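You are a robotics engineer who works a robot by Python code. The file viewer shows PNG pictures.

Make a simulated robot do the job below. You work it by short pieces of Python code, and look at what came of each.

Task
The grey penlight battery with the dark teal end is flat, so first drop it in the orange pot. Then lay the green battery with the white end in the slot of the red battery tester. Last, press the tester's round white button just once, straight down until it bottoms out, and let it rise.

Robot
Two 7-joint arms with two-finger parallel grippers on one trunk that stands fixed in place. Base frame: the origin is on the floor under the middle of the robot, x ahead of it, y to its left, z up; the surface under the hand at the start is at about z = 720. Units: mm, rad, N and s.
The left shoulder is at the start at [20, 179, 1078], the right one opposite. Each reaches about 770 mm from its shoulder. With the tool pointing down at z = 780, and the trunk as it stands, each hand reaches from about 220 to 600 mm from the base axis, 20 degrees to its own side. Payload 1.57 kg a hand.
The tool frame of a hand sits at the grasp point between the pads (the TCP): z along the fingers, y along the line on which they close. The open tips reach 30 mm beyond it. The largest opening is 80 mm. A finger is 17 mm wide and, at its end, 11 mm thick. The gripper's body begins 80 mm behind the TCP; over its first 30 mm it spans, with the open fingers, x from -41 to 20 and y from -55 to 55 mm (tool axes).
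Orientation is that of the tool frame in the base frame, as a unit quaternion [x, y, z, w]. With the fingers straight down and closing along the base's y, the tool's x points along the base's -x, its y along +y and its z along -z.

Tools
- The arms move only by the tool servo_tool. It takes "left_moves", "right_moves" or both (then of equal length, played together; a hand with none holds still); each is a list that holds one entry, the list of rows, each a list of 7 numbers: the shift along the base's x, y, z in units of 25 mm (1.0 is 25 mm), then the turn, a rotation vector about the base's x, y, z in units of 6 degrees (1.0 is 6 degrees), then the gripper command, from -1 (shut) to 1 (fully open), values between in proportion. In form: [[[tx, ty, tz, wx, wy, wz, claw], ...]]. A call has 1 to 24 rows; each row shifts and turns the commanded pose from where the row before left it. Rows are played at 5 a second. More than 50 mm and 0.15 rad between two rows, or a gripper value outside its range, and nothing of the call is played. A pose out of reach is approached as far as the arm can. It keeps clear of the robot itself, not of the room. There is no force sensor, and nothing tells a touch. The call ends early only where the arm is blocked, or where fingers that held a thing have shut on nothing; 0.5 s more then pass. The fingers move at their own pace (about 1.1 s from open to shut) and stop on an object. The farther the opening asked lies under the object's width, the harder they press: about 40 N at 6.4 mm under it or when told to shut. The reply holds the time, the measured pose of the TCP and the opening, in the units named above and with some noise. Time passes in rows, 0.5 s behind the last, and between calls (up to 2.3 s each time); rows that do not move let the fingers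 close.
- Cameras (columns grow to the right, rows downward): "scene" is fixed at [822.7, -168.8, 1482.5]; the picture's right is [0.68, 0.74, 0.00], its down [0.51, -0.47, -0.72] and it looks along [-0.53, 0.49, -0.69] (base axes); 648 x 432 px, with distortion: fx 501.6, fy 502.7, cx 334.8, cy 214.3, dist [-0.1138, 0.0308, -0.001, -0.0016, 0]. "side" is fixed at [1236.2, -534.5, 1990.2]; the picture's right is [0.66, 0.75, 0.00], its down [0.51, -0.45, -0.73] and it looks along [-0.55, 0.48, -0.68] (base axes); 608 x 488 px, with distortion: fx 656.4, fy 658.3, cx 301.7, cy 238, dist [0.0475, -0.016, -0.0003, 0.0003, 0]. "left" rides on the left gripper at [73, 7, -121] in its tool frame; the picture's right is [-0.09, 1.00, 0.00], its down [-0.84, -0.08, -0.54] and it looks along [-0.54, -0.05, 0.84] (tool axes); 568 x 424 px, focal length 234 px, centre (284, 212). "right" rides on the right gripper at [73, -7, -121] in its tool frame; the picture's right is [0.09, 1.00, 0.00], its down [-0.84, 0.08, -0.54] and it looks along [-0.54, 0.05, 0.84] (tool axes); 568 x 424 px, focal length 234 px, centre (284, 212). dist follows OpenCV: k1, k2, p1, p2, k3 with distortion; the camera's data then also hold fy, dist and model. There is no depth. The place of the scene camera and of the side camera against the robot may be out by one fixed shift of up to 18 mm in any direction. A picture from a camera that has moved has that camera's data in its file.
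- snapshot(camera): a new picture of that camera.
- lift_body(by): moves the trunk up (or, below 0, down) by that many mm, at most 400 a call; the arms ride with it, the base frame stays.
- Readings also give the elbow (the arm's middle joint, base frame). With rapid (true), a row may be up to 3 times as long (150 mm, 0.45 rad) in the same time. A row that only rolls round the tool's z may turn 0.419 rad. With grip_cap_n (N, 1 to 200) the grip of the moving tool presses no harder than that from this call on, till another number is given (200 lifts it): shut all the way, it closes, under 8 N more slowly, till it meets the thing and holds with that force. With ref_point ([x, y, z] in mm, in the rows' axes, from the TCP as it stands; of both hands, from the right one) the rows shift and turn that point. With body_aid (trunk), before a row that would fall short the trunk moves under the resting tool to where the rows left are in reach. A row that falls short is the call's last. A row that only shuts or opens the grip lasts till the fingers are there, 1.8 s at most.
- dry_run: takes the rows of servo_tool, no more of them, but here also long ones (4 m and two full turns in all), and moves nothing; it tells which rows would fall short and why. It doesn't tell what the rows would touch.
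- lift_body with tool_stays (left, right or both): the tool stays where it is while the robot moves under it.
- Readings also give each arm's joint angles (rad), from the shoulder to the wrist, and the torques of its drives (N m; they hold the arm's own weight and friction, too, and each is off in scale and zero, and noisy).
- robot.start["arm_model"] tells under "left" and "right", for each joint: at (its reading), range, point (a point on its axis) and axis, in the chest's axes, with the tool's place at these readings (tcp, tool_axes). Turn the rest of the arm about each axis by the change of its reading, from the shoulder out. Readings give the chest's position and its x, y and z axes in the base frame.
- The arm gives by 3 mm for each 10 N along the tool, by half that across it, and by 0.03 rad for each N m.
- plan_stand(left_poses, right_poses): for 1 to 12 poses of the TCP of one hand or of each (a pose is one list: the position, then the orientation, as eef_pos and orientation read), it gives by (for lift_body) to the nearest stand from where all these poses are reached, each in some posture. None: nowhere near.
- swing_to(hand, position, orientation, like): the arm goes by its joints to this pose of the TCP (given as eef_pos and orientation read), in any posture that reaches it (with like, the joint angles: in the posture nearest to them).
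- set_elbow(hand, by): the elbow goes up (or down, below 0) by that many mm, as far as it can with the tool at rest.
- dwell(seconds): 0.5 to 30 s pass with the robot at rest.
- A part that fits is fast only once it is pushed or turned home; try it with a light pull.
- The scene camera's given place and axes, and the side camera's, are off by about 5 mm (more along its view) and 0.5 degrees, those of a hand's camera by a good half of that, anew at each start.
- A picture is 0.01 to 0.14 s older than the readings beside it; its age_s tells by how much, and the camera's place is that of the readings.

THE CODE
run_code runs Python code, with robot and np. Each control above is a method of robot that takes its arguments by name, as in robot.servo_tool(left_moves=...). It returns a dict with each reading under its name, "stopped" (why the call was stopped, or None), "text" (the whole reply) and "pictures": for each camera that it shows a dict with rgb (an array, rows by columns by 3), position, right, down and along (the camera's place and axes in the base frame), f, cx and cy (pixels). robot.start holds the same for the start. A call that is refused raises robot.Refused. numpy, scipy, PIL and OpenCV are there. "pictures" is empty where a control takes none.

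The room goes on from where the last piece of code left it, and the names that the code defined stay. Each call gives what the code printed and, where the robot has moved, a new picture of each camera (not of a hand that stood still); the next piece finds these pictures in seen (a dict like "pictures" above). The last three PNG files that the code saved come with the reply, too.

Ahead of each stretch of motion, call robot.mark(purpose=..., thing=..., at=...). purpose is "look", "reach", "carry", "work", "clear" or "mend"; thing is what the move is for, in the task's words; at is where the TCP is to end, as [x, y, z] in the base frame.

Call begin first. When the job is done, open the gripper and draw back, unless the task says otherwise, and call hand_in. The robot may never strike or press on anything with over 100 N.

Request:
begin()

```text
The code runs in /workdir/runs/start0.
clock: 0.0
left_eef_pos: [344.9, 439.6, 1114.3]
left_orientation: [0.0, 1.0, 0.001, 0.0]
left_gripper_width: 80.1
left_joint angles: [-0.258, 2.173, 0.44, 1.276, 2.107, -1.836, -0.009]
left_joint torques: [6.74, 9.55, 4.23, -1.87, 0.04, 0.02, 0.01]
left_elbow: [91.3, 412.4, 1240.3]
right_eef_pos: [399.6, 28.6, 1108.5]
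right_orientation: [0.0, 1.0, 0.0, 0.001]
right_gripper_width: 80.1
right_joint angles: [1.965, 0.113, -1.281, 1.19, -1.3, 2.011, -1.944]
right_joint torques: [9.01, 1.83, 6.01, -1.27, 0.05, -0.04, 0.16]
right_elbow: [283.6, -183.1, 1197.5]
trunk travel left (down, up): [-131.0, 439.0]
chest position: [0.3, 0.1, 1077.9]
chest axes: [[1.0, 0.0, 0.0], [0.0, 1.0, 0.0], [0.0, 0.0, 1.0]]
at 0 s; pictures: scene, right, left, side
```

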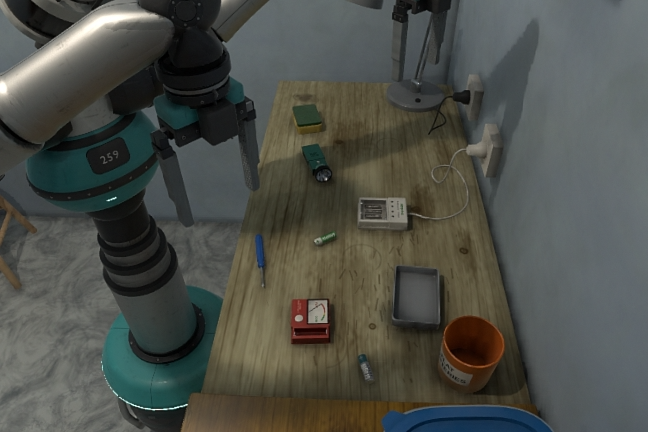

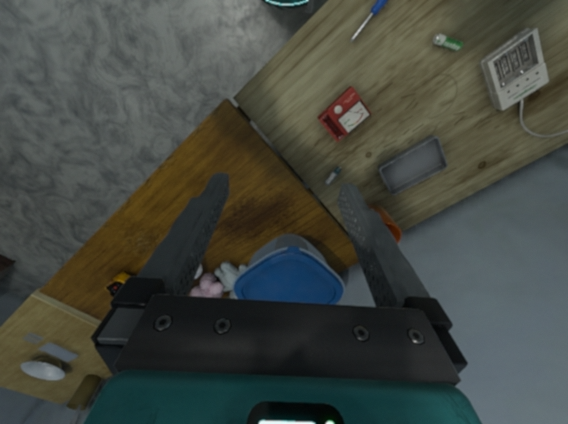

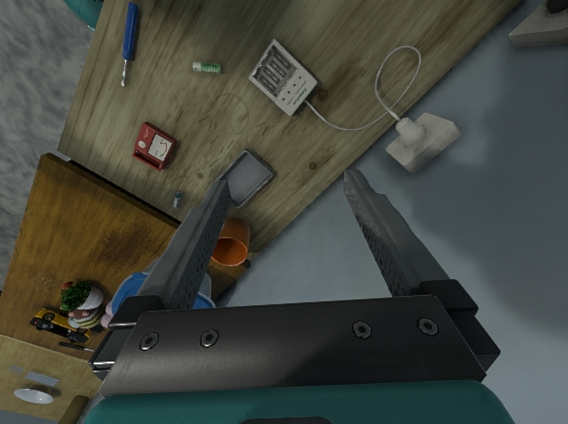

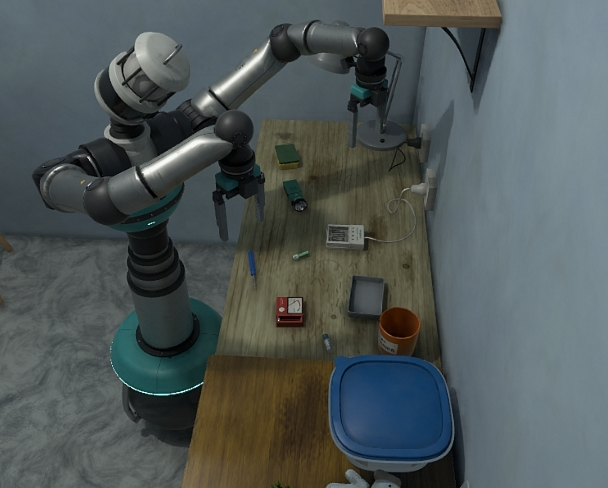

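```python
import cv2, os
from PIL import Image
S=robot.start
print(S.keys())
for k,p in S['pictures'].items():
    print(k,{a:(b if a!='rgb' else b.shape) for a,b in p.items()})
print(S['arm_model'])
def crop(p,x0,y0,x1,y1,s,name):
    im=p['rgb'][y0:y1,x0:x1]
    im=cv2.resize(im,None,fx=s,fy=s,interpolation=cv2.INTER_CUBIC)
    Image.fromarray(im).save(name)
P=S['pictures']
crop(P['scene'],270,215,510,405,5,'a.png')
crop(P['right'],300,20,480,200,6,'b.png')
crop(P['left'],110,40,290,220,6,'c.png')
print(os.listdir('.'))
```

```text
dict_keys(['stopped', 'text', 'clock', 'left_eef_pos', 'left_orientation', 'left_gripper_width', 'left_joint angles', 'left_joint torques', 'left_elbow', 'right_eef_pos', 'right_orientation', 'right_gripper_width', 'right_joint angles', 'right_joint torques', 'right_elbow', 'trunk travel left (down, up)', 'chest position', 'chest axes', 'pictures', 'arm_model'])
scene {'position': array([ 822.7, -168.8, 1482.5]), 'right': array([0.675 , 0.7378, 0.    ]), 'down': array([ 0.5094, -0.466 , -0.7234]), 'along': array([-0.5337,  0.4883, -0.6904]), 'f': 501.6, 'cx': 334.8, 'cy': 214.3, 'fy': 502.7, 'dist': array([-0.1138,  0.0308, -0.001 , -0.0016,  0.    ]), 'model': 'radial', 'age_s': 0.138, 'rgb': (432, 648, 3)}
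right {'position': array([ 326.6,   21.2, 1231. ]), 'right': array([-0.0923,  0.9958, -0.0011]), 'down': array([0.8366, 0.0782, 0.5421]), 'along': array([ 0.5399,  0.049 , -0.8403]), 'f': 234.2, 'cx': 284.0, 'cy': 212.0, 'age_s': 0.138, 'rgb': (424, 568, 3)}
left {'position': array([ 271.3,  447.5, 1236.4]), 'right': array([9.120e-02, 9.958e-01, 8.000e-04]), 'down': array([ 0.8367, -0.0771,  0.5424]), 'along': array([ 0.5402, -0.0488, -0.8401]), 'f': 234.2, 'cx': 284.0, 'cy': 212.0, 'age_s': 0.113, 'rgb': (424, 568, 3)}
side {'position': array([1236.2, -534.5, 1990.2]), 'right': array([0.6624, 0.7492, 0.    ]), 'down': array([ 0.513 , -0.4535, -0.7288]), 'along': array([-0.546 ,  0.4827, -0.6847]), 'f': 656.4, 'cx': 301.7, 'cy': 238.0, 'fy': 658.3, 'dist': array([ 0.0475, -0.016 , -0.0003,  0.0003,  0.    ]), 'model': 'radial', 'age_s': 0.118, 'rgb': (488, 608, 3)}
{'left': {'at': [-0.25779, 2.17363, 0.4393, 1.27584, 2.10644, -1.83591, -0.00855], 'range': [[-1.15192, 2.96706], [-0.40143, 2.56563], [-2.56563, 2.56563], [0.03491, 2.51327], [-2.86234, 2.86234], [-2.00713, 2.00713], [-3.00197, 3.00197]], 'point': [[20.0, 113.2, 0.0], [20.0, 179.2, 0.0], [32.6, 251.2, 47.9], [89.4, 412.3, 162.7], [168.4, 437.3, 199.3], [344.7, 438.9, 247.3], [344.8, 438.9, 192.3]], 'axis': [[0.0, -1.0, 0.0], [0.967, 0.0, -0.2549], [-0.1446, -0.8237, -0.5483], [0.2211, 0.5132, -0.8293], [-0.9648, -0.0087, -0.2627], [0.0092, -1.0, -0.0009], [-0.0007, -0.0009, 1.0]], 'slides': [False, False, False, False, False, False, False], 'tcp': [344.9, 439.1, 37.3], 'tool_axes': [[-1.0, -0.0007, -0.0007], [-0.0007, 1.0, 0.0009], [0.0007, 0.0009, -1.0]]}, 'right': {'at': [1.96611, 0.11362, -1.2816, 1.19119, -1.29975, 2.00992, -1.94517], 'range': [[-1.15192, 2.96706], [-0.40143, 2.56563], [-2.56563, 2.56563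], [0.03491, 2.51327], [-2.86234, 2.86234], [-2.00713, 2.00713], [-3.00197, 3.00197]], 'point': [[20.0, -113.2, 0.0], [20.0, -179.2, 0.0], [100.1, -189.1, 33.4], [286.7, -185.3, 120.0], [339.4, -125.8, 163.5], [399.9, 28.2, 241.2], [399.9, 28.2, 186.2]], 'axis': [[0.0, -1.0, 0.0], [0.3851, 0.0, -0.9229], [0.9169, -0.1134, 0.3826], [-0.3989, -0.2834, 0.8721], [0.331, 0.8424, 0.4252], [-0.9307, 0.3657, 0.0001], [-0.0001, 0.0, -1.0]], 'slides': [False, False, False, False, False, False, False], 'tcp': [399.9, 28.2, 31.2], 'tool_axes': [[-1.0, 0.0, 0.0001], [0.0, 1.0, 0.0], [-0.0001, 0.0, -1.0]]}}
['now.json', '.link', '.new', 'a.png', '.mark', 'c.png', '.shown', 'printed.txt', 'pics', 'b.png']
at 0 s; pictures: a.png, b.png, c.png
```

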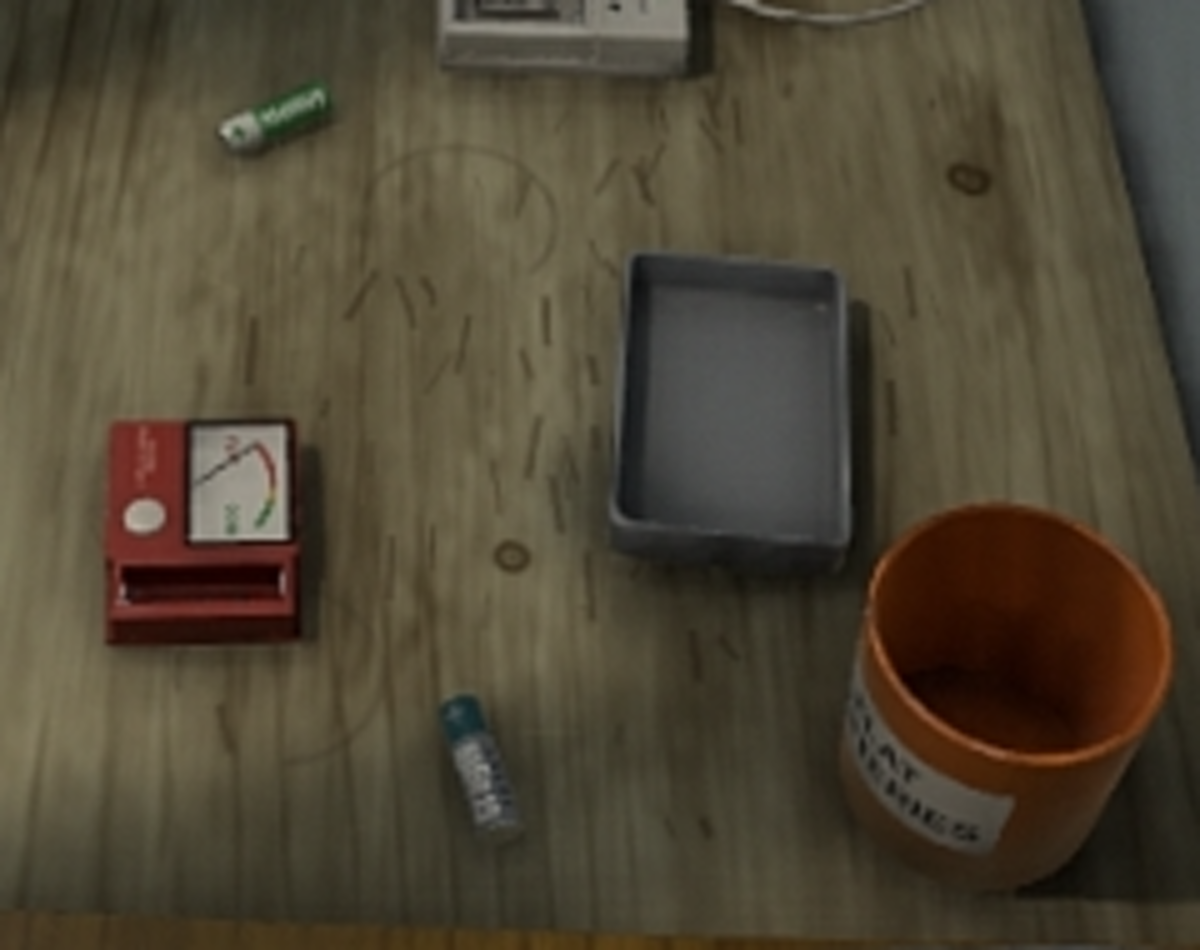

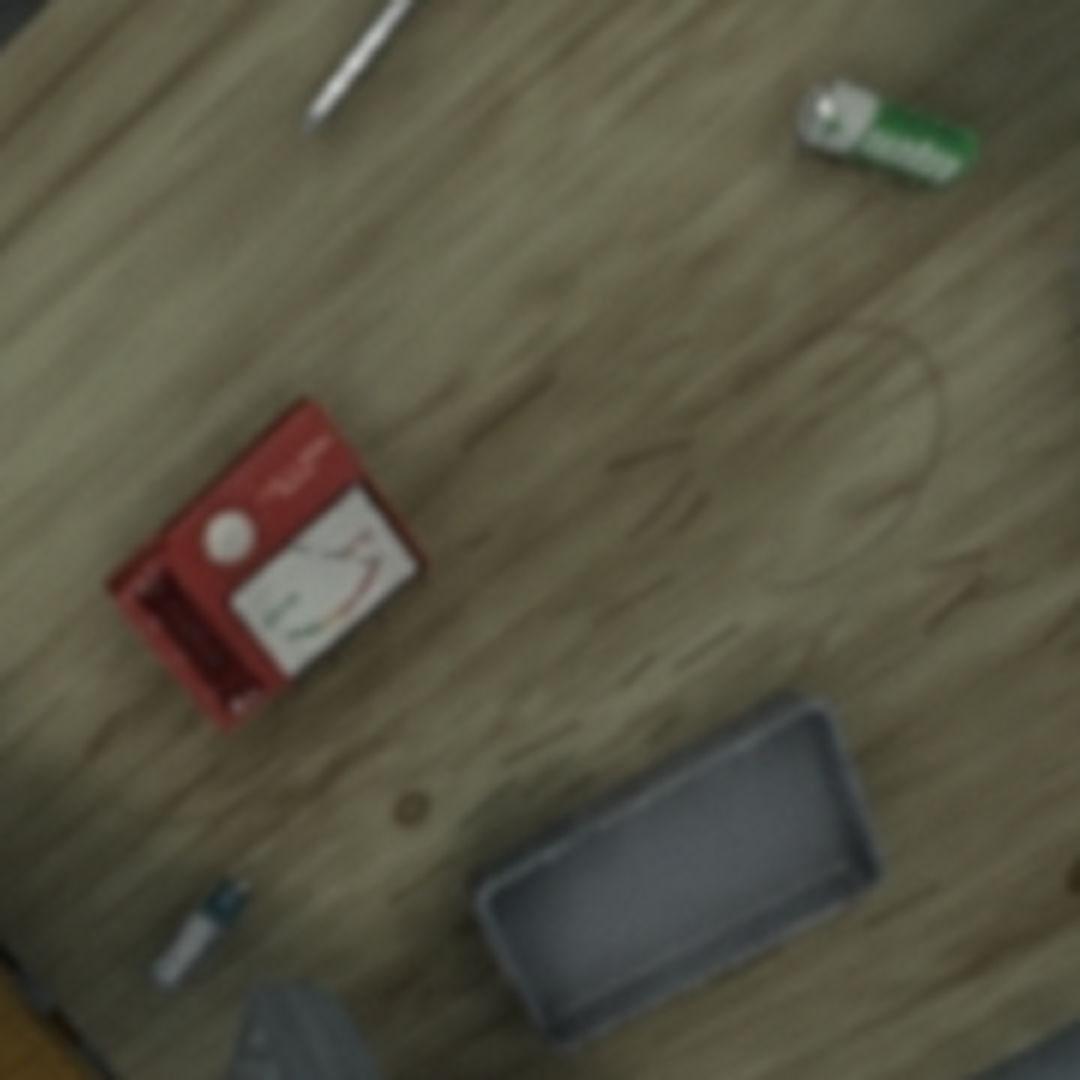

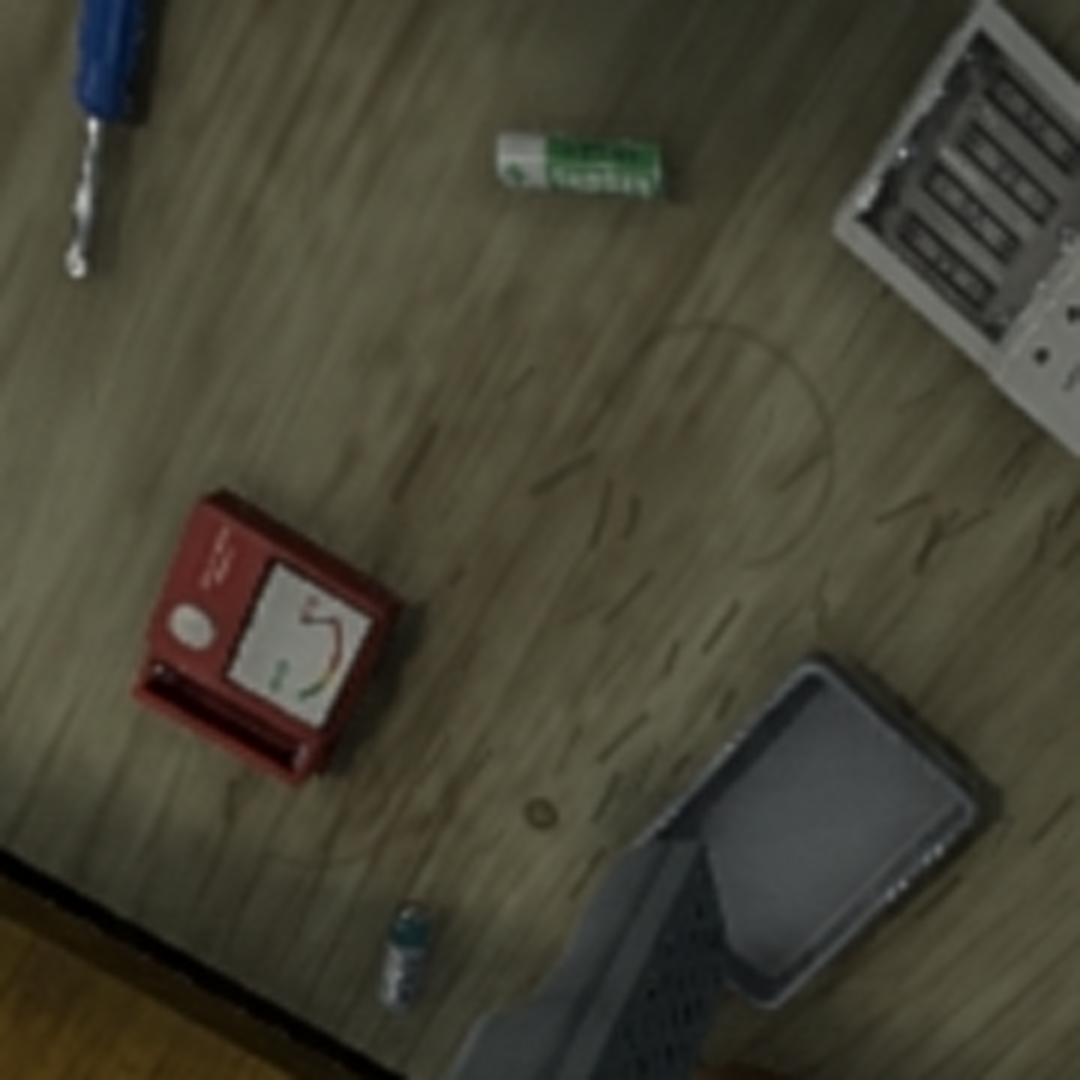

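```python
from scipy.spatial.transform import Rotation as Rot
from scipy.optimize import least_squares
def Kof(p): return np.array([[p['f'],0,p['cx']],[0,p.get('fy',p['f']),p['cy']],[0,0,1.]])
def Rof(p): return np.array([p['right'],p['down'],p['along']])
def ray(p,u,v):
    d=np.array(p.get('dist',np.zeros(5)),float)
    n=cv2.undistortPoints(np.array([[[u,v]]],float),Kof(p),d)[0,0]
    r=Rof(p).T@np.array([n[0],n[1],1]); return r/np.linalg.norm(r)
def proj(p,X):
    X=np.atleast_2d(np.array(X,float)); c=(X-p['position'])@Rof(p).T
    d=np.array(p.get('dist',np.zeros(5)),float)
    return cv2.projectPoints(c,np.zeros(3),np.zeros(3),Kof(p),d)[0][:,0]
def onz(p,u,v,z):
    r=ray(p,u,v); return p['position']+r*(z-p['position'][2])/r[2]
def tri(obs):
    A=np.zeros((3,3));b=np.zeros(3)
    for p,u,v in obs:
        r=ray(p,u,v);M=np.eye(3)-np.outer(r,r);A+=M;b+=M@p['position']
    X=np.linalg.solve(A,b)
    return X,[np.round(proj(p,X)[0]-[u,v],1) for p,u,v in obs]
def avg(cam,n=8):
    ps=[robot.snapshot(camera=cam)['pictures'][cam] for i in range(n)]
    q=dict(ps[-1]); q['rgb']=np.mean([p['rgb'] for p in ps],0).round().astype(np.uint8)
    for k in ['position','right','down','along']: q[k]=np.mean([p[k] for p in ps],0)
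    return q
np.set_printoptions(precision=2,suppress=True)
def c2(x0,y0,s): return lambda u,v:(x0+(u+.5)/s-.5,y0+(v+.5)/s-.5)
fa=c2(270,215,5);fb=c2(300,20,6);fc=c2(110,40,6)
pts={'knot':((511,556),(411,808),(540,814)),'button':((144,515),(229,537),(191,627)),'green':((276,119),(888,137),(579,165)),'grey':((482,768),(199,933),(406,958)),
'dialA':((191,424),(358,487),(277,564)),'dialB':((288,424),(418,566),(372,618)),'dialC':((289,539),(291,676),(320,727)),'dialD':((189,540),(232,598),(229,674))}
for k,(a,b,c) in pts.items():
    print(k,tri([(P['right'],*fb(*b)),(P['left'],*fc(*c))]),tri([(P['scene'],*fa(*a)),(P['right'],*fb(*b)),(P['left'],*fc(*c))]))
A0={c:avg(c) for c in ['scene','side','left','right']}
crop(A0['scene'],280,288,345,353,14,'a.png')
crop(A0['right'],310,80,380,150,14,'b.png')
crop(A0['side'],260,235,460,400,5,'c.png')
```

```text
knot (array([483.86, 225.29, 716.68]), [array([ 0. , -0.6]), array([0.2, 0.5])]) (array([486.28, 226.16, 713.22]), [array([-1.6, -0.4]), array([-0.4, -0. ]), array([1.2, 0.8])])
button (array([393.81, 131.92, 738.64]), [array([ 0., -1.]), array([0.4, 0.8])]) (array([395.34, 131.79, 735.18]), [array([-1. , -0.7]), array([-0.5, -0.4]), array([1.4, 1.1])])
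green (array([270.49, 303.23, 724.8 ]), [array([ 0.6, -1.8]), array([0.6, 1.6])]) (array([271.43, 304.13, 721.75]), [array([-1.1, -0.6]), array([-0.2, -1. ]), array([1.6, 2.1])])
grey (array([538.38, 154.37, 724.97]), [array([-0. , -0.3]), array([0.1, 0.3])]) (array([541.92, 154.84, 720.42]), [array([-2. , -0.6]), array([-0.5,  0.3]), array([1.4, 0.6])])
dialA (array([375.62, 170.09, 737.32]), [array([ 0.1, -1. ]), array([0.4, 0.8])]) (array([376.61, 170.22, 735.08]), [array([-0.7, -0.5]), array([-0.3, -0.6]), array([1.1, 1. ])])
dialB (array([397.01, 196.14, 736.9 ]), [array([ 0.1, -0.9]), array([0.3, 0.8])]) (array([398.77, 196.7 , 733.57]), [array([-1.4, -0.6]), array([-0.4, -0.3]), array([1.5, 1.2])])
dialC (array([434.99, 162.83, 737.11]), [array([ 0.1, -1.2]), array([0.4, 1. ])]) (array([436.92, 163.19, 733.82]), [array([-1.4, -0.6]), array([-0.4, -0.6]), array([1.5, 1.3])])
dialD (array([412.26, 137.33, 736.91]), [array([ 0. , -1.1]), array([0.4, 0.9])]) (array([413.76, 137.28, 733.81]), [array([-0.9, -0.6]), array([-0.4, -0.6]), array([1.3, 1.1])])
at 0 s; pictures: a.png, b.png, c.png
```

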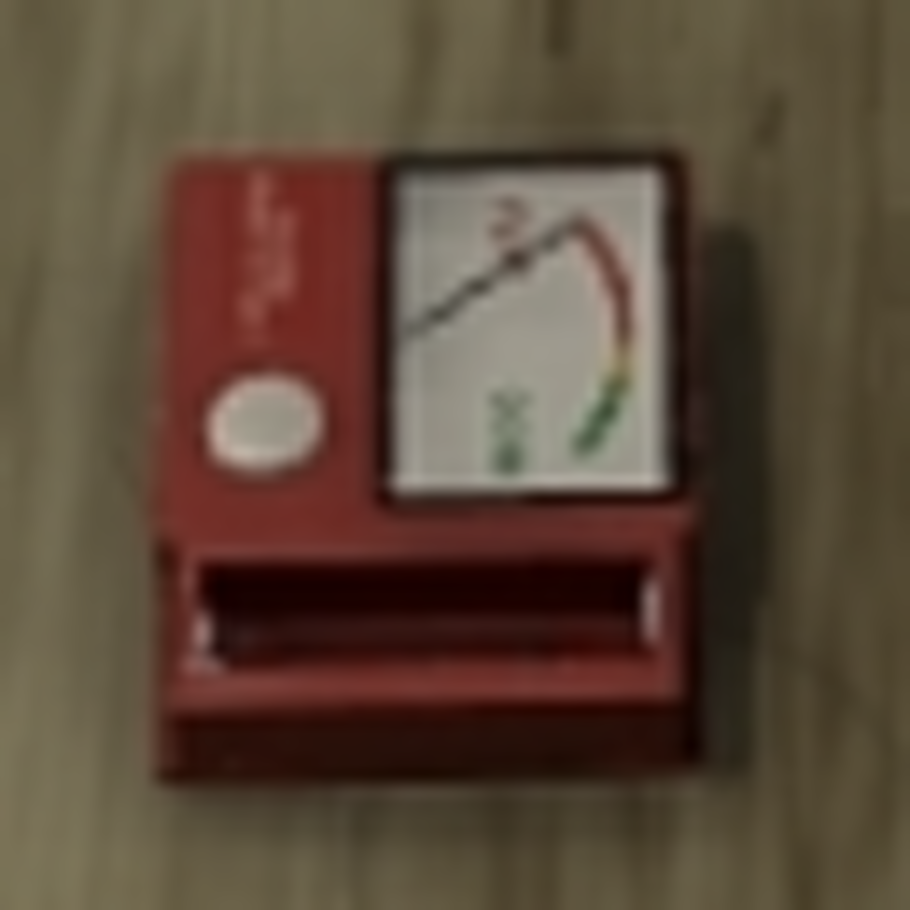

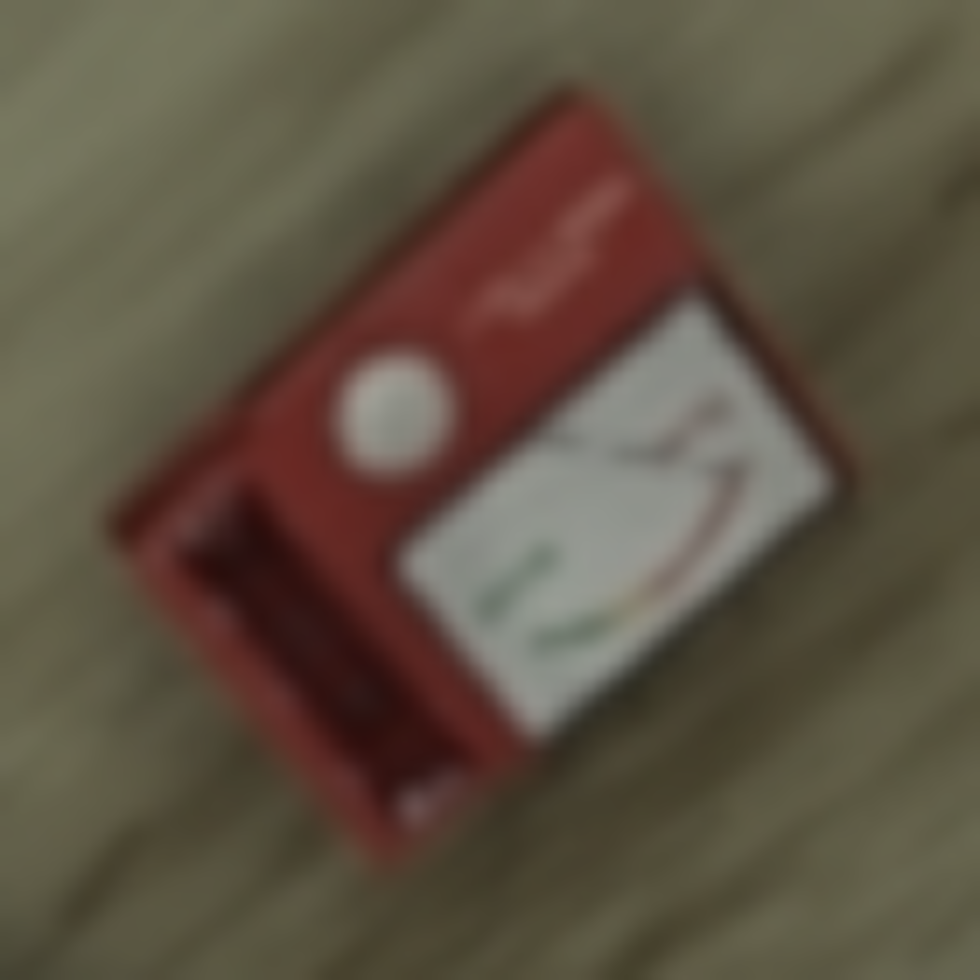

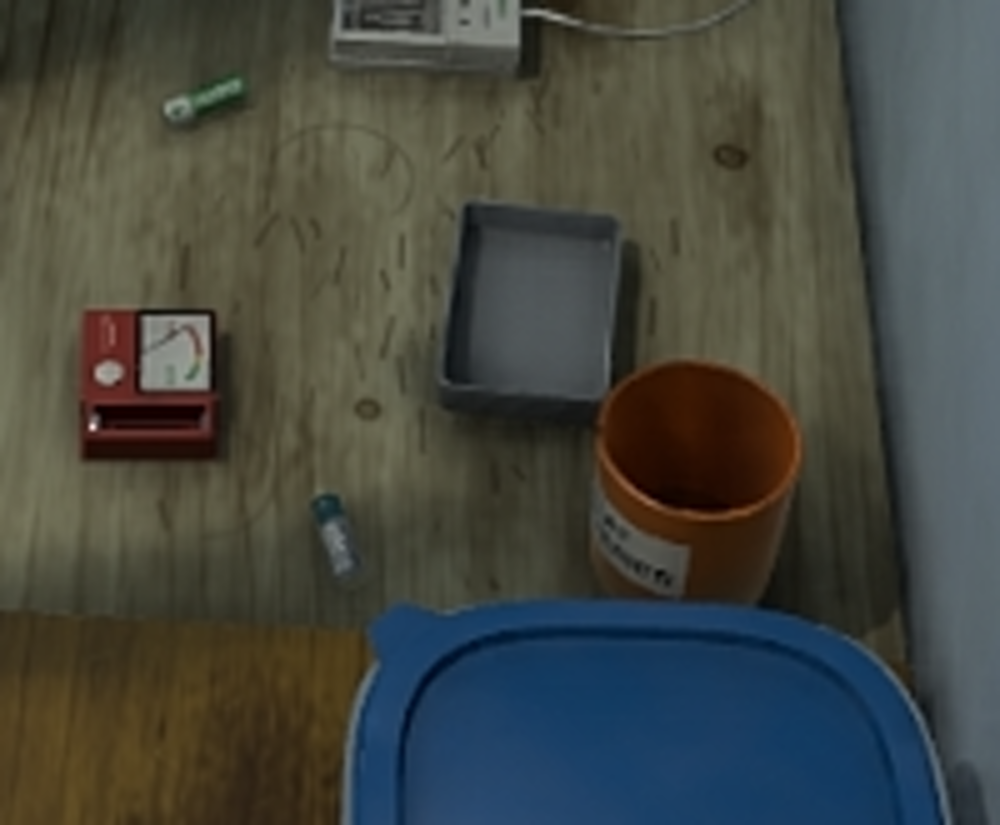

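```python
def ortho(p,xr,yr,z,s,name=None,grid=20):
    # top view: columns = +y reversed? use col=x, row=-y
    xs=np.arange(xr[0],xr[1],1/s); ys=np.arange(yr[1],yr[0],-1/s)
    X,Y=np.meshgrid(xs,ys); W=np.stack([X,Y,np.full_like(X,z)],-1).reshape(-1,3)
    c=(W-p['position'])@Rof(p).T; x=c[:,0]/c[:,2];y=c[:,1]/c[:,2]
    k1,k2,p1,p2,k3=p.get('dist',np.zeros(5)); r2=x*x+y*y; g=1+k1*r2+k2*r2*r2+k3*r2**3
    u=(x*g+2*p1*x*y+p2*(r2+2*x*x))*p['f']+p['cx']; v=(y*g+p1*(r2+2*y*y)+2*p2*x*y)*p.get('fy',p['f'])+p['cy']
    im=cv2.remap(p['rgb'],u.reshape(X.shape).astype('f4'),v.reshape(X.shape).astype('f4'),cv2.INTER_CUBIC)
    if grid:
        im=(255*(im/255.)**0.75).astype(np.uint8)
        for gx in range(int(np.ceil(xr[0]/grid)*grid),int(xr[1]),grid):
            cv2.putText(im,str(gx),(int((gx-xr[0])*s)-12,12),0,.4,(255,255,0),1)
            for gy in range(int(np.ceil(yr[0]/grid)*grid),int(yr[1]),grid):
                cv2.drawMarker(im,(int(round((gx-xr[0])*s)),int(round((yr[1]-gy)*s))),(0,255,255),0,5,1)
                cv2.putText(im,str(gy),(0,int((yr[1]-gy)*s)+4),0,.4,(255,255,0),1)
    if name: Image.fromarray(im).save(name)
    return im
ortho(A0['left'],(200,720),(40,400),724,2,'a.png',40)
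ortho(A0['right'],(200,720),(40,400),724,2,'b.png',40)
ortho(A0['scene'],(200,720),(40,400),720,2,'c.png',40);
```

```text
at 0 s; pictures: a.png, b.png, c.png
```

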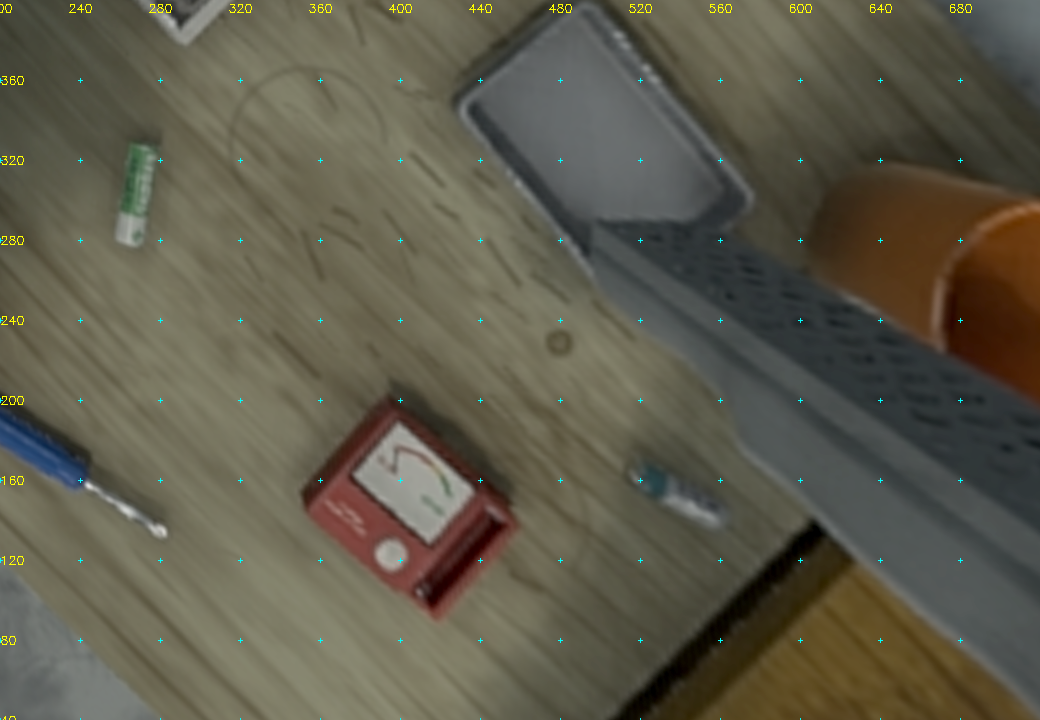

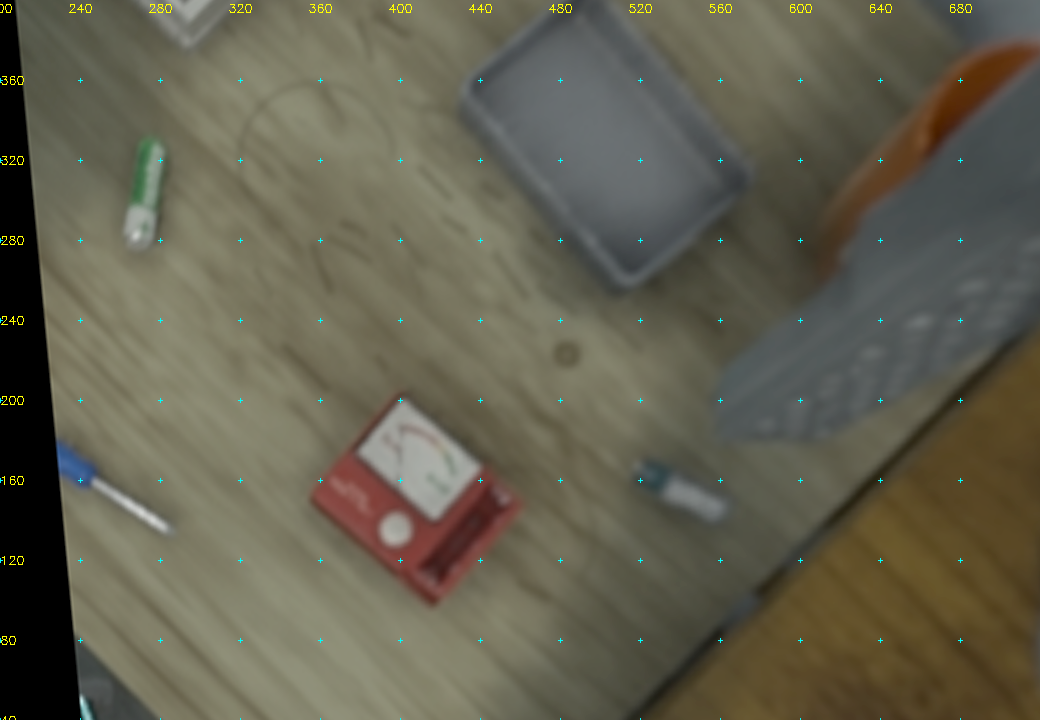

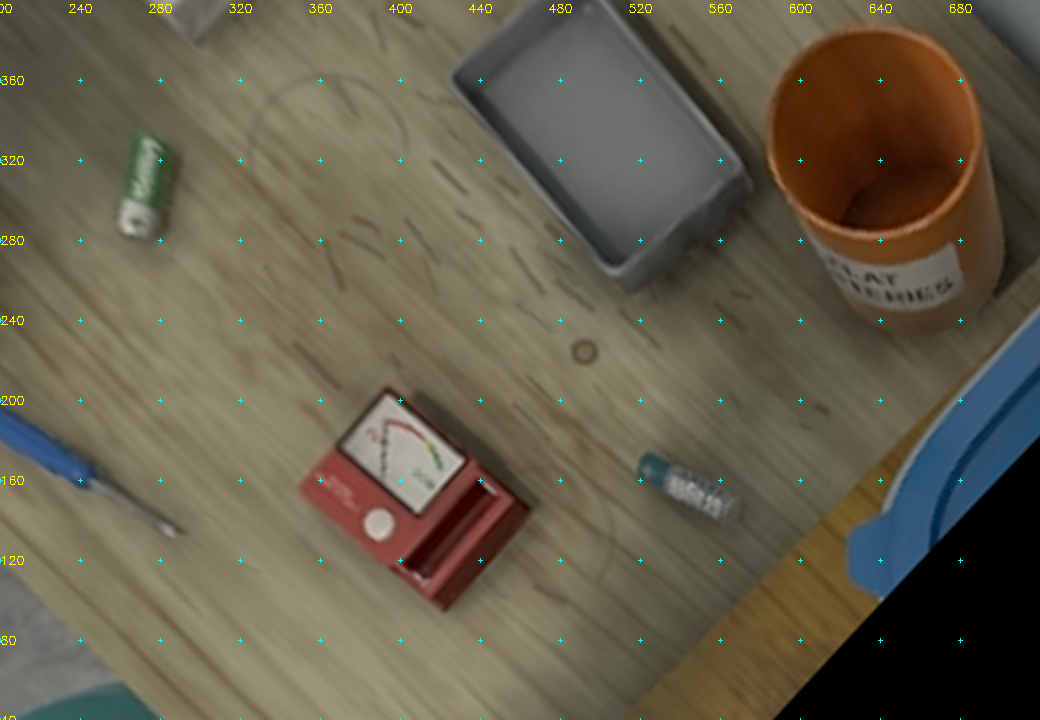

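```python
R0=Rot.from_quat([0,1,0,0])
def ori(yaw,tilt=0): return Rot.from_euler('z',yaw,degrees=True)*Rot.from_euler('y',-tilt,degrees=True)*R0
def claw(w): return float(np.clip(w/40-1,-1,1))
def ease(t): return 0.5-0.5*np.cos(np.pi*np.clip(t,0,1))
from math import comb
def bez(C,t):
    n=len(C)-1; return sum(comb(n,i)*t**i*(1-t)**(n-i)*np.array(C[i],float) for i in range(n+1))
def path(p0,r0,w0,ctrl,r1,w1,n,rspan=(0,1),wspan=(0,1)):
    C=[p0]+list(ctrl); tt=np.linspace(0,1,400); Q=np.array([bez(C,t) for t in tt])
    L=np.r_[0,np.cumsum(np.linalg.norm(np.diff(Q,axis=0),axis=1))]
    rv=(r1*r0.inv()).as_rotvec(); out=[]
    for i in range(1,n+1):
        t=i/n; s=ease(t)*L[-1]
        p=np.array([np.interp(s,L,Q[:,k]) for k in range(3)]) if L[-1]>1e-6 else Q[-1]
        a=(t-rspan[0])/(rspan[1]-rspan[0]); a=0.5*ease(a)+0.5*np.clip(a,0,1)
        b=np.clip((t-wspan[0])/(wspan[1]-wspan[0]),0,1)
        out.append((p,Rot.from_rotvec(rv*a)*r0,w0+(w1-w0)*b))
    return out
def rows(p0,r0,poses):
    R=[]
    for p,r,w in poses:
        R.append([*map(float,(p-p0)/25),*map(float,np.degrees((r*r0.inv()).as_rotvec())/6),claw(w)]); p0,r0=p,r
    return R
cur={'p':np.array(S['left_eef_pos'],float),'r':Rot.from_quat(S['left_orientation']),'w':80}
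print('blue tab',tri([(P['scene'],390,416),(P['side'],341,358),(P['right'],293,249)]))
seq=[(np.array(p,float),o,w) for p,o,w in [((515,185,860),ori(-27),40),((538,154,790),ori(-30),40),((538,154,751),ori(-30),40),((545,165,860),ori(-20,5),14),((630,276,870),ori(9,28),14),((632,277,800),ori(9,28),14),((600,277,880),ori(9,28),30),((270,303,830),ori(80),30),((270,303,752),ori(80),30),((300,270,820),ori(70),14),((430,130,810),ori(49),14),((430,130,768),ori(49),14),((394,132,790),ori(49),0)]]
print(robot.dry_run(left_moves=[rows(cur['p'],cur['r'],seq)])['text'])
seq2=seq[:7]+[(np.array(p,float),o,w) for p,o,w in [((270,303,830),ori(-100),30),((270,303,752),ori(-100),30),((300,270,820),ori(-110),14),((430,130,810),ori(-131),14),((430,130,768),ori(-131),14)]]
print(robot.dry_run(left_moves=[rows(cur['p'],cur['r'],seq2)])['text'])
```

```text
blue tab (array([663.28,  75.48, 854.91]), [array([ 0.6, -1.8]), array([-2.5,  2.3]), array([1.9, 1.4])])
left hand would fall short: row 1, 2, 3, 4, 5, 6, 7, 11, 12, 13 (row 1: joint 1, 2 at its end (1 is at the shoulder); short by 38.0 mm and 0.052 rad; another posture of the arm reaches the last pose; with body_aid the robot looks for a place from which the rows are in reach)
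left hand would fall short: row 1, 2, 3, 4, 5, 6, 7, 11, 12 (row 1: joint 1, 2 at its end (1 is at the shoulder); short by 38.0 mm and 0.052 rad; another posture of the arm reaches the last pose; with body_aid the robot looks for a place from which the rows are in reach)
at 0 s; pictures: scene, side
```

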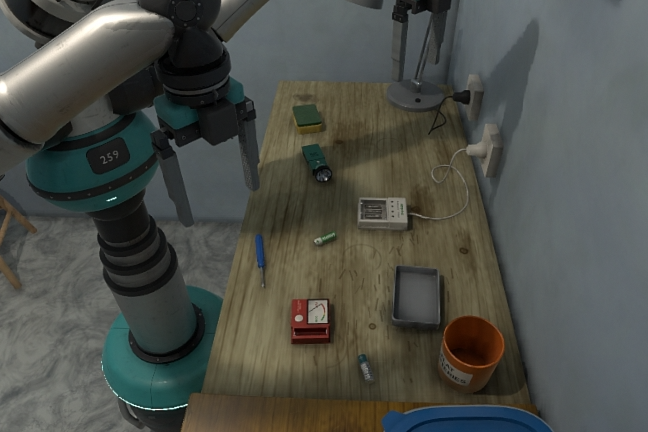

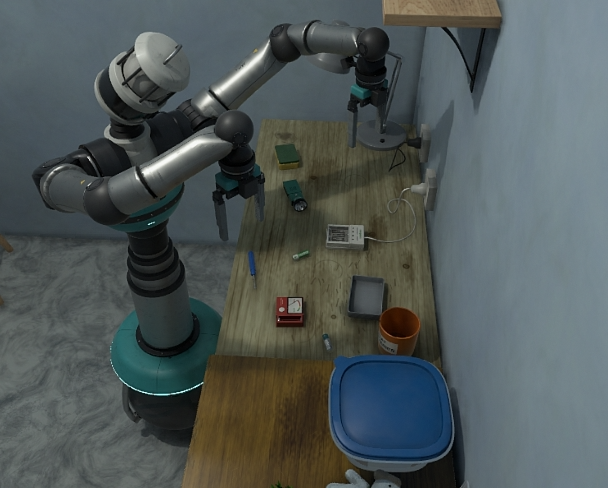

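```python
AM=S['arm_model']; chest=np.array([0,0,1078.])
def fk(q,hand='left',chest=chest):
    m=AM[hand]; R=np.eye(3); t=np.zeros(3); pts=[]
    for i in range(7):
        a=np.array(m['axis'][i]); a=a/np.linalg.norm(a); p=np.array(m['point'][i])
        pts.append(R@p+t+chest)
        Ri=Rot.from_rotvec(a*(q[i]-m['at'][i])).as_matrix()
        t=R@(p-Ri@p)+t; R=R@Ri
    return R@np.array(m['tcp'])+t+chest, Rot.from_matrix(R@np.array(m['tool_axes']).T), np.array(pts)
def ik(p,r,q0,hand='left',w=3,chest=chest):
    lo,hi=np.array(AM[hand]['range']).T
    def f(q):
        a,b,_=fk(q,hand,chest); return np.r_[a-p,300*(b*r.inv()).as_rotvec(),w*(q-q0)]
    s=least_squares(f,np.clip(q0,lo+.02,hi-.02),bounds=(lo+.01,hi-.01)); return s.x,np.linalg.norm(s.fun[:6])
qs=np.array(S['left_joint angles']); print(fk(qs)[0],fk(qs)[2])
print(fk(np.array(S['right_joint angles']),'right')[2])
rng=np.random.default_rng(0); lo,hi=np.array(AM['left']['range']).T
tp=np.array([505,200,865.]); tr=ori(-26)
sol=[]
for i in range(60):
    q,e=ik(tp,tr,rng.uniform(lo,hi),w=1)
    if e<1: sol.append(q)
for q in sorted(sol,key=lambda q:np.linalg.norm(q-qs))[:20]:
    T=np.array([fk(qs+(q-qs)*t)[0] for t in np.linspace(0,1,21)])
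    d=(tp-T[0]);d/=np.linalg.norm(d); dev=np.linalg.norm(np.cross(T-T[0],d),axis=1).max()
    print(q,'elbow',fk(q)[2][3],'dev %.0f wall %.0f'%(dev,(T@[.68,.74,0]).max()))
```

```text
[ 344.92  438.91 1115.21] [[  20.    113.2  1078.  ]
 [  20.    179.2  1078.  ]
 [  32.6   251.23 1125.85]
 [  89.39  412.4  1240.56]
 [ 168.39  437.4  1277.17]
 [ 344.68  438.97 1325.21]
 [ 344.79  438.9  1270.21]]
[[  20.   -113.2  1078.  ]
 [  20.   -179.2  1078.  ]
 [ 100.14 -189.05 1111.31]
 [ 286.83 -185.12 1197.72]
 [ 339.6  -125.67 1241.19]
 [ 400.25   28.25 1318.93]
 [ 400.16   28.24 1263.93]]
[ 1.14  0.49 -0.76  1.26  0.99 -1.97  0.04] elbow [270.15 299.88 985.88] dev 228 wall 589
[ 1.11  0.47 -0.7   1.26  0.93 -2.    0.02] elbow [270.36 293.99 979.16] dev 231 wall 590
[ 1.11  0.47 -0.7   1.26  0.93 -2.    0.02] elbow [270.36 293.99 979.17] dev 231 wall 590
[ 1.11  0.47 -0.7   1.26  0.93 -2.    0.02] elbow [270.36 294.   979.17] dev 231 wall 590
[ 1.11  0.47 -0.7   1.26  0.93 -2.    0.02] elbow [270.37 293.98 979.18] dev 231 wall 590
[ 1.11  0.47 -0.7   1.26  0.93 -2.    0.02] elbow [270.37 293.98 979.18] dev 231 wall 590
[ 1.19  0.54 -0.88  1.26  1.09 -1.91  0.08] elbow [269.83 309.06 998.33] dev 225 wall 588
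[ 1.49  0.64 -1.44  1.26  1.48 -1.63  0.16] elbow [ 269.26  331.58 1061.36] dev 212 wall 586
[ 1.65  0.64 -1.72  1.26  1.66 -1.49  0.16] elbow [ 269.45  331.43 1093.06] dev 208 wall 585
[ 1.9   0.56 -2.18  1.26  1.98 -1.26  0.1 ] elbow [ 270.52  314.36 1145.8 ] dev 199 wall 583
[ 1.13 -0.39  0.75  1.26  2.21  1.99  2.13] elbow [279.33  85.82 979.76] dev 307 wall 816
[ 1.13 -0.39  0.75  1.26  2.21  1.99  2.13] elbow [279.34  85.82 979.77] dev 307 wall 816
[ 1.13 -0.39  0.74  1.26  2.21  2.    2.13] elbow [279.31  86.31 979.24] dev 307 wall 817
[ 2.   -0.39  2.4   1.26  0.94  1.14  2.13] elbow [ 280.55   85.88 1173.02] dev 420 wall 716
[ 2.   -0.39  2.4   1.26  0.94  1.14  2.13] elbow [ 280.55   85.88 1173.02] dev 420 wall 716
[ 2.   -0.39  2.4   1.26  0.94  1.14  2.13] elbow [ 280.54   85.88 1173.05] dev 420 wall 715
[ 2.   -0.39  2.4   1.26  0.94  1.14  2.13] elbow [ 280.54   85.87 1173.06] dev 420 wall 715
[ 2.   -0.39  2.4   1.26  0.94  1.14  2.13] elbow [ 280.53   85.87 1173.08] dev 420 wall 715
[ 2.   -0.39  2.4   1.26  0.94  1.14  2.13] elbow [ 280.54   85.87 1173.06] dev 420 wall 715
[ 2.06 -0.32  2.56  1.26  0.78  1.06  2.2 ] elbow [ 279.87  103.47 1189.16] dev 443 wall 702
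at 0 s; pictures: none, as the robot has not moved
```

```python
rp=fk(np.array(S['right_joint angles']),'right'); RH=np.array([rp[2][5]+(rp[0]-[0,0,30]-rp[2][5])*t for t in np.linspace(0,1,20)])
def show(tp,tr,q0,verbose=False):
    tp=np.array(tp,float); q,e=ik(tp,tr,np.array(q0))
    F=[fk(qs+(q-qs)*t) for t in np.linspace(0,1,11)]; T=np.array([f[0] for f in F])
    d=(tp-T[0]);d/=np.linalg.norm(d); dev=np.linalg.norm(np.cross(T-T[0],d),axis=1).max()
    print(tp,q,'err %.1f dev %.0f'%(e,dev))
    if verbose:
        for f in F: print('  tcp',f[0].round(),'z',f[1].as_matrix()[:,2],'wrist',f[2][5].round(),'elbow',f[2][3].round(),'dR %.0f'%min(np.linalg.norm(RH-f[2][5],axis=1).min(),np.linalg.norm(RH-f[0],axis=1).min()))
    return q
qq=[1.49,.64,-1.44,1.26,1.48,-1.63,.16]
show((505,200,865),ori(-26),qq,True)
show((470,250,900),ori(-20),qq,True)
show((440,290,950),ori(-15),qq,True)
show((538,154,830),ori(-30),qq,True)
q=np.array(qq)
for p,r,w in seq+seq2[7:]:
    q,e=ik(p,r,q); f=fk(q); print(p,q,'%.1f'%e,'dR %.0f'%np.linalg.norm(RH-f[2][5],axis=1).min())
print(robot.plan_stand(left_poses=[[*map(float,p),*map(float,r.as_quat())] for p,r,w in seq[1:]])['text'])
crop(A0['side'],180,0,480,260,4,'a.png')
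```

```text
[505. 200. 865.] [ 1.49  0.64 -1.44  1.26  1.48 -1.63  0.16] err 0.0 dev 211
  tcp [ 345.  439. 1115.] z [ 0. -0. -1.] wrist [ 345.  439. 1325.] elbow [  89.  412. 1241.] dR 414
  tcp [ 314.  492. 1080.] z [ 0.03 -0.07 -1.  ] wrist [ 307.  506. 1289.] elbow [  58.  438. 1208.] dR 471
  tcp [ 294.  521. 1029.] z [ 0.05 -0.16 -0.99] wrist [ 283.  554. 1236.] elbow [  40.  457. 1167.] dR 506
  tcp [289. 525. 969.] z [ 0.05 -0.25 -0.97] wrist [ 279.  577. 1173.] elbow [  37.  468. 1122.] dR 521
  tcp [302. 507. 912.] z [ 0.03 -0.33 -0.94] wrist [ 296.  576. 1110.] elbow [  49.  470. 1079.] dR 517
  tcp [329. 470. 865.] z [-0.01 -0.38 -0.92] wrist [ 331.  550. 1059.] elbow [  75.  464. 1043.] dR 496
  tcp [365. 419. 834.] z [-0.05 -0.4  -0.91] wrist [ 377.  503. 1026.] elbow [ 112.  451. 1018.] dR 463
  tcp [404. 361. 820.] z [-0.1  -0.37 -0.92] wrist [ 424.  439. 1014.] elbow [ 154.  429. 1007.] dR 417
  tcp [442. 302. 822.] z [-0.11 -0.29 -0.95] wrist [ 465.  363. 1021.] elbow [ 198.  402. 1011.] dR 346
  tcp [475. 247. 838.] z [-0.08 -0.16 -0.98] wrist [ 493.  281. 1044.] elbow [ 238.  369. 1030.] dR 272
  tcp [505. 200. 865.] z [-0.  0. -1.] wrist [ 505.  200. 1075.] elbow [ 269.  332. 1061.] dR 201
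[470. 250. 900.] [ 1.53  0.84 -1.41  1.45  1.53 -1.71  0.25] err 0.0 dev 185
  tcp [ 345.  439. 1115.] z [ 0. -0. -1.] wrist [ 345.  439. 1325.] elbow [  89.  412. 1241.] dR 414
  tcp [ 313.  486. 1087.] z [ 0.02 -0.05 -1.  ] wrist [ 308.  497. 1296.] elbow [  58.  436. 1213.] dR 466
  tcp [ 292.  512. 1044.] z [ 0.04 -0.12 -0.99] wrist [ 284.  539. 1252.] elbow [  38.  453. 1178.] dR 497
  tcp [284. 518. 994.] z [ 0.03 -0.2  -0.98] wrist [ 277.  561. 1200.] elbow [  32.  465. 1139.] dR 511
  tcp [293. 505. 946.] z [ 0.02 -0.27 -0.96] wrist [ 289.  563. 1148.] elbow [  39.  470. 1101.] dR 507
  tcp [314. 476. 905.] z [-0.01 -0.32 -0.95] wrist [ 316.  544. 1104.] elbow [  59.  469. 1068.] dR 488
  tcp [345. 435. 877.] z [-0.04 -0.34 -0.94] wrist [ 354.  507. 1074.] elbow [  89.  461. 1044.] dR 458
  tcp [379. 387. 864.] z [-0.07 -0.32 -0.94] wrist [ 394.  455. 1062.] elbow [ 126.  448. 1032.] dR 419
  tcp [413. 338. 864.] z [-0.08 -0.25 -0.96] wrist [ 431.  391. 1067.] elbow [ 165.  429. 1033.] dR 364
  tcp [444. 291. 877.] z [-0.06 -0.14 -0.99] wrist [ 457.  321. 1085.] elbow [ 203.  406. 1048.] dR 298
  tcp [470. 250. 900.] z [-0. -0. -1.] wrist [ 470.  250. 1110.] elbow [ 235.  378. 1075.] dR 233
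[440. 290. 950.] [ 1.62  0.98 -1.36  1.54  1.59 -1.82  0.3 ] err 0.0 dev 167
  tcp [ 345.  439. 1115.] z [ 0. -0. -1.] wrist [ 345.  439. 1325.] elbow [  89.  412. 1241.] dR 414
  tcp [ 312.  481. 1093.] z [ 0.02 -0.05 -1.  ] wrist [ 307.  491. 1303.] elbow [  57.  434. 1217.] dR 462
  tcp [ 288.  506. 1059.] z [ 0.03 -0.11 -0.99] wrist [ 281.  529. 1267.] elbow [  36.  451. 1186.] dR 491
  tcp [ 278.  513. 1017.] z [ 0.03 -0.18 -0.98] wrist [ 271.  551. 1223.] elbow [  27.  463. 1151.] dR 504
  tcp [283. 503. 976.] z [ 0.02 -0.25 -0.97] wrist [ 278.  556. 1179.] elbow [  31.  469. 1116.] dR 500
  tcp [301. 480. 942.] z [ 0.   -0.3  -0.95] wrist [ 301.  543. 1142.] elbow [  47.  471. 1085.] dR 482
  tcp [328. 446. 919.] z [-0.03 -0.32 -0.95] wrist [ 333.  513. 1118.] elbow [  73.  467. 1063.] dR 453
  tcp [358. 406. 909.] z [-0.05 -0.3  -0.95] wrist [ 370.  469. 1109.] elbow [ 106.  458. 1052.] dR 416
  tcp [389. 364. 912.] z [-0.07 -0.24 -0.97] wrist [ 403.  415. 1115.] elbow [ 142.  444. 1053.] dR 375
  tcp [417. 324. 926.] z [-0.05 -0.14 -0.99] wrist [ 427.  354. 1134.] elbow [ 176.  427. 1067.] dR 326
  tcp [440. 290. 950.] z [-0. -0. -1.] wrist [ 440.  290. 1160.] elbow [ 205.  405. 1093.] dR 265
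[538. 154. 830.] [ 1.45  0.42 -1.47  0.99  1.45 -1.56  0.04] err 0.0 dev 242
  tcp [ 345.  439. 1115.] z [ 0. -0. -1.] wrist [ 345.  439. 1325.] elbow [  89.  412. 1241.] dR 414
  tcp [ 315.  499. 1074.] z [ 0.05 -0.09 -0.99] wrist [ 305.  518. 1283.] elbow [  58.  441. 1202.] dR 479
  tcp [ 295.  532. 1013.] z [ 0.07 -0.19 -0.98] wrist [ 280.  573. 1218.] elbow [  42.  461. 1154.] dR 519
  tcp [293. 535. 942.] z [ 0.07 -0.3  -0.95] wrist [ 277.  598. 1142.] elbow [  42.  470. 1103.] dR 536
  tcp [310. 511. 875.] z [ 0.05 -0.39 -0.92] wrist [ 299.  593. 1068.] elbow [  60.  468. 1055.] dR 532
  tcp [342. 465. 820.] z [ 0.   -0.45 -0.89] wrist [ 341.  560. 1007.] elbow [  92.  456. 1016.] dR 511
  tcp [382. 403. 785.] z [-0.06 -0.47 -0.88] wrist [395. 502. 969.] elbow [134. 434. 990.] dR 477
  tcp [425. 335. 770.] z [-0.12 -0.43 -0.89] wrist [450. 426. 957.] elbow [182. 403. 981.] dR 419
  tcp [466. 267. 774.] z [-0.14 -0.33 -0.93] wrist [496. 338. 969.] elbow [228. 365. 989.] dR 342
  tcp [504. 206. 794.] z [-0.11 -0.18 -0.98] wrist [527. 245. 999.] elbow [ 267.  321. 1012.] dR 263
  tcp [538. 154. 830.] z [ 0. -0. -1.] wrist [ 538.  154. 1040.] elbow [ 295.  273. 1047.] dR 191
[515. 185. 860.] [ 1.49  0.58 -1.44  1.19  1.48 -1.62  0.14] 0.0 dR 195
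[538. 154. 790.] [ 1.38  0.4  -1.48  0.95  1.42 -1.48  0.02] 0.0 dR 203
[538. 154. 751.] [ 1.32  0.37 -1.5   0.87  1.4  -1.41 -0.02] 0.0 dR 221
[545. 165. 860.] [ 1.48  0.5  -1.43  1.09  1.44 -1.54  0.23] 0.0 dR 192
[630. 276. 870.] [ 1.45  0.63 -1.41  0.99  1.19 -1.17  0.56] 0.0 dR 269
[632. 277. 800.] [ 1.33  0.58 -1.43  0.9   1.16 -1.03  0.55] 0.0 dR 285
[600. 277. 880.] [ 1.45  0.75 -1.41  1.23  1.17 -1.23  0.67] 0.0 dR 255
[270. 303. 830.] [ 1.35  1.53 -1.5   2.3   1.47 -1.47  2.17] 0.1 dR 307
[270. 303. 752.] [ 1.2   1.46 -1.63  2.21  1.27 -1.25  2.2 ] 0.0 dR 326
[300. 270. 820.] [ 1.36  1.36 -1.52  2.23  1.44 -1.47  2.1 ] 0.0 dR 266
[430. 130. 810.] [ 1.41  0.68 -1.54  1.68  1.44 -1.51  1.85] 0.1 dR 121
[430. 130. 768.] [ 1.34  0.66 -1.58  1.63  1.38 -1.43  1.84] 0.0 dR 147
[394. 132. 790.] [ 1.36  0.75 -1.57  1.84  1.39 -1.48  1.95] 0.0 dR 131
[270. 303. 830.] [ 1.4   1.53 -1.55  2.3   1.47 -1.46 -0.97] 0.2 dR 306
[270. 303. 752.] [ 1.24  1.46 -1.68  2.21  1.27 -1.25 -0.94] 0.0 dR 326
[300. 270. 820.] [ 1.4   1.36 -1.57  2.23  1.44 -1.46 -1.04] 0.0 dR 266
[430. 130. 810.] [ 1.43  0.68 -1.57  1.68  1.45 -1.49 -1.29] 0.1 dR 122
[430. 130. 768.] [ 1.36  0.66 -1.61  1.63  1.39 -1.41 -1.3 ] 0.0 dR 147
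by: 0.0
at 0 s; pictures: scene, side, a.png
```

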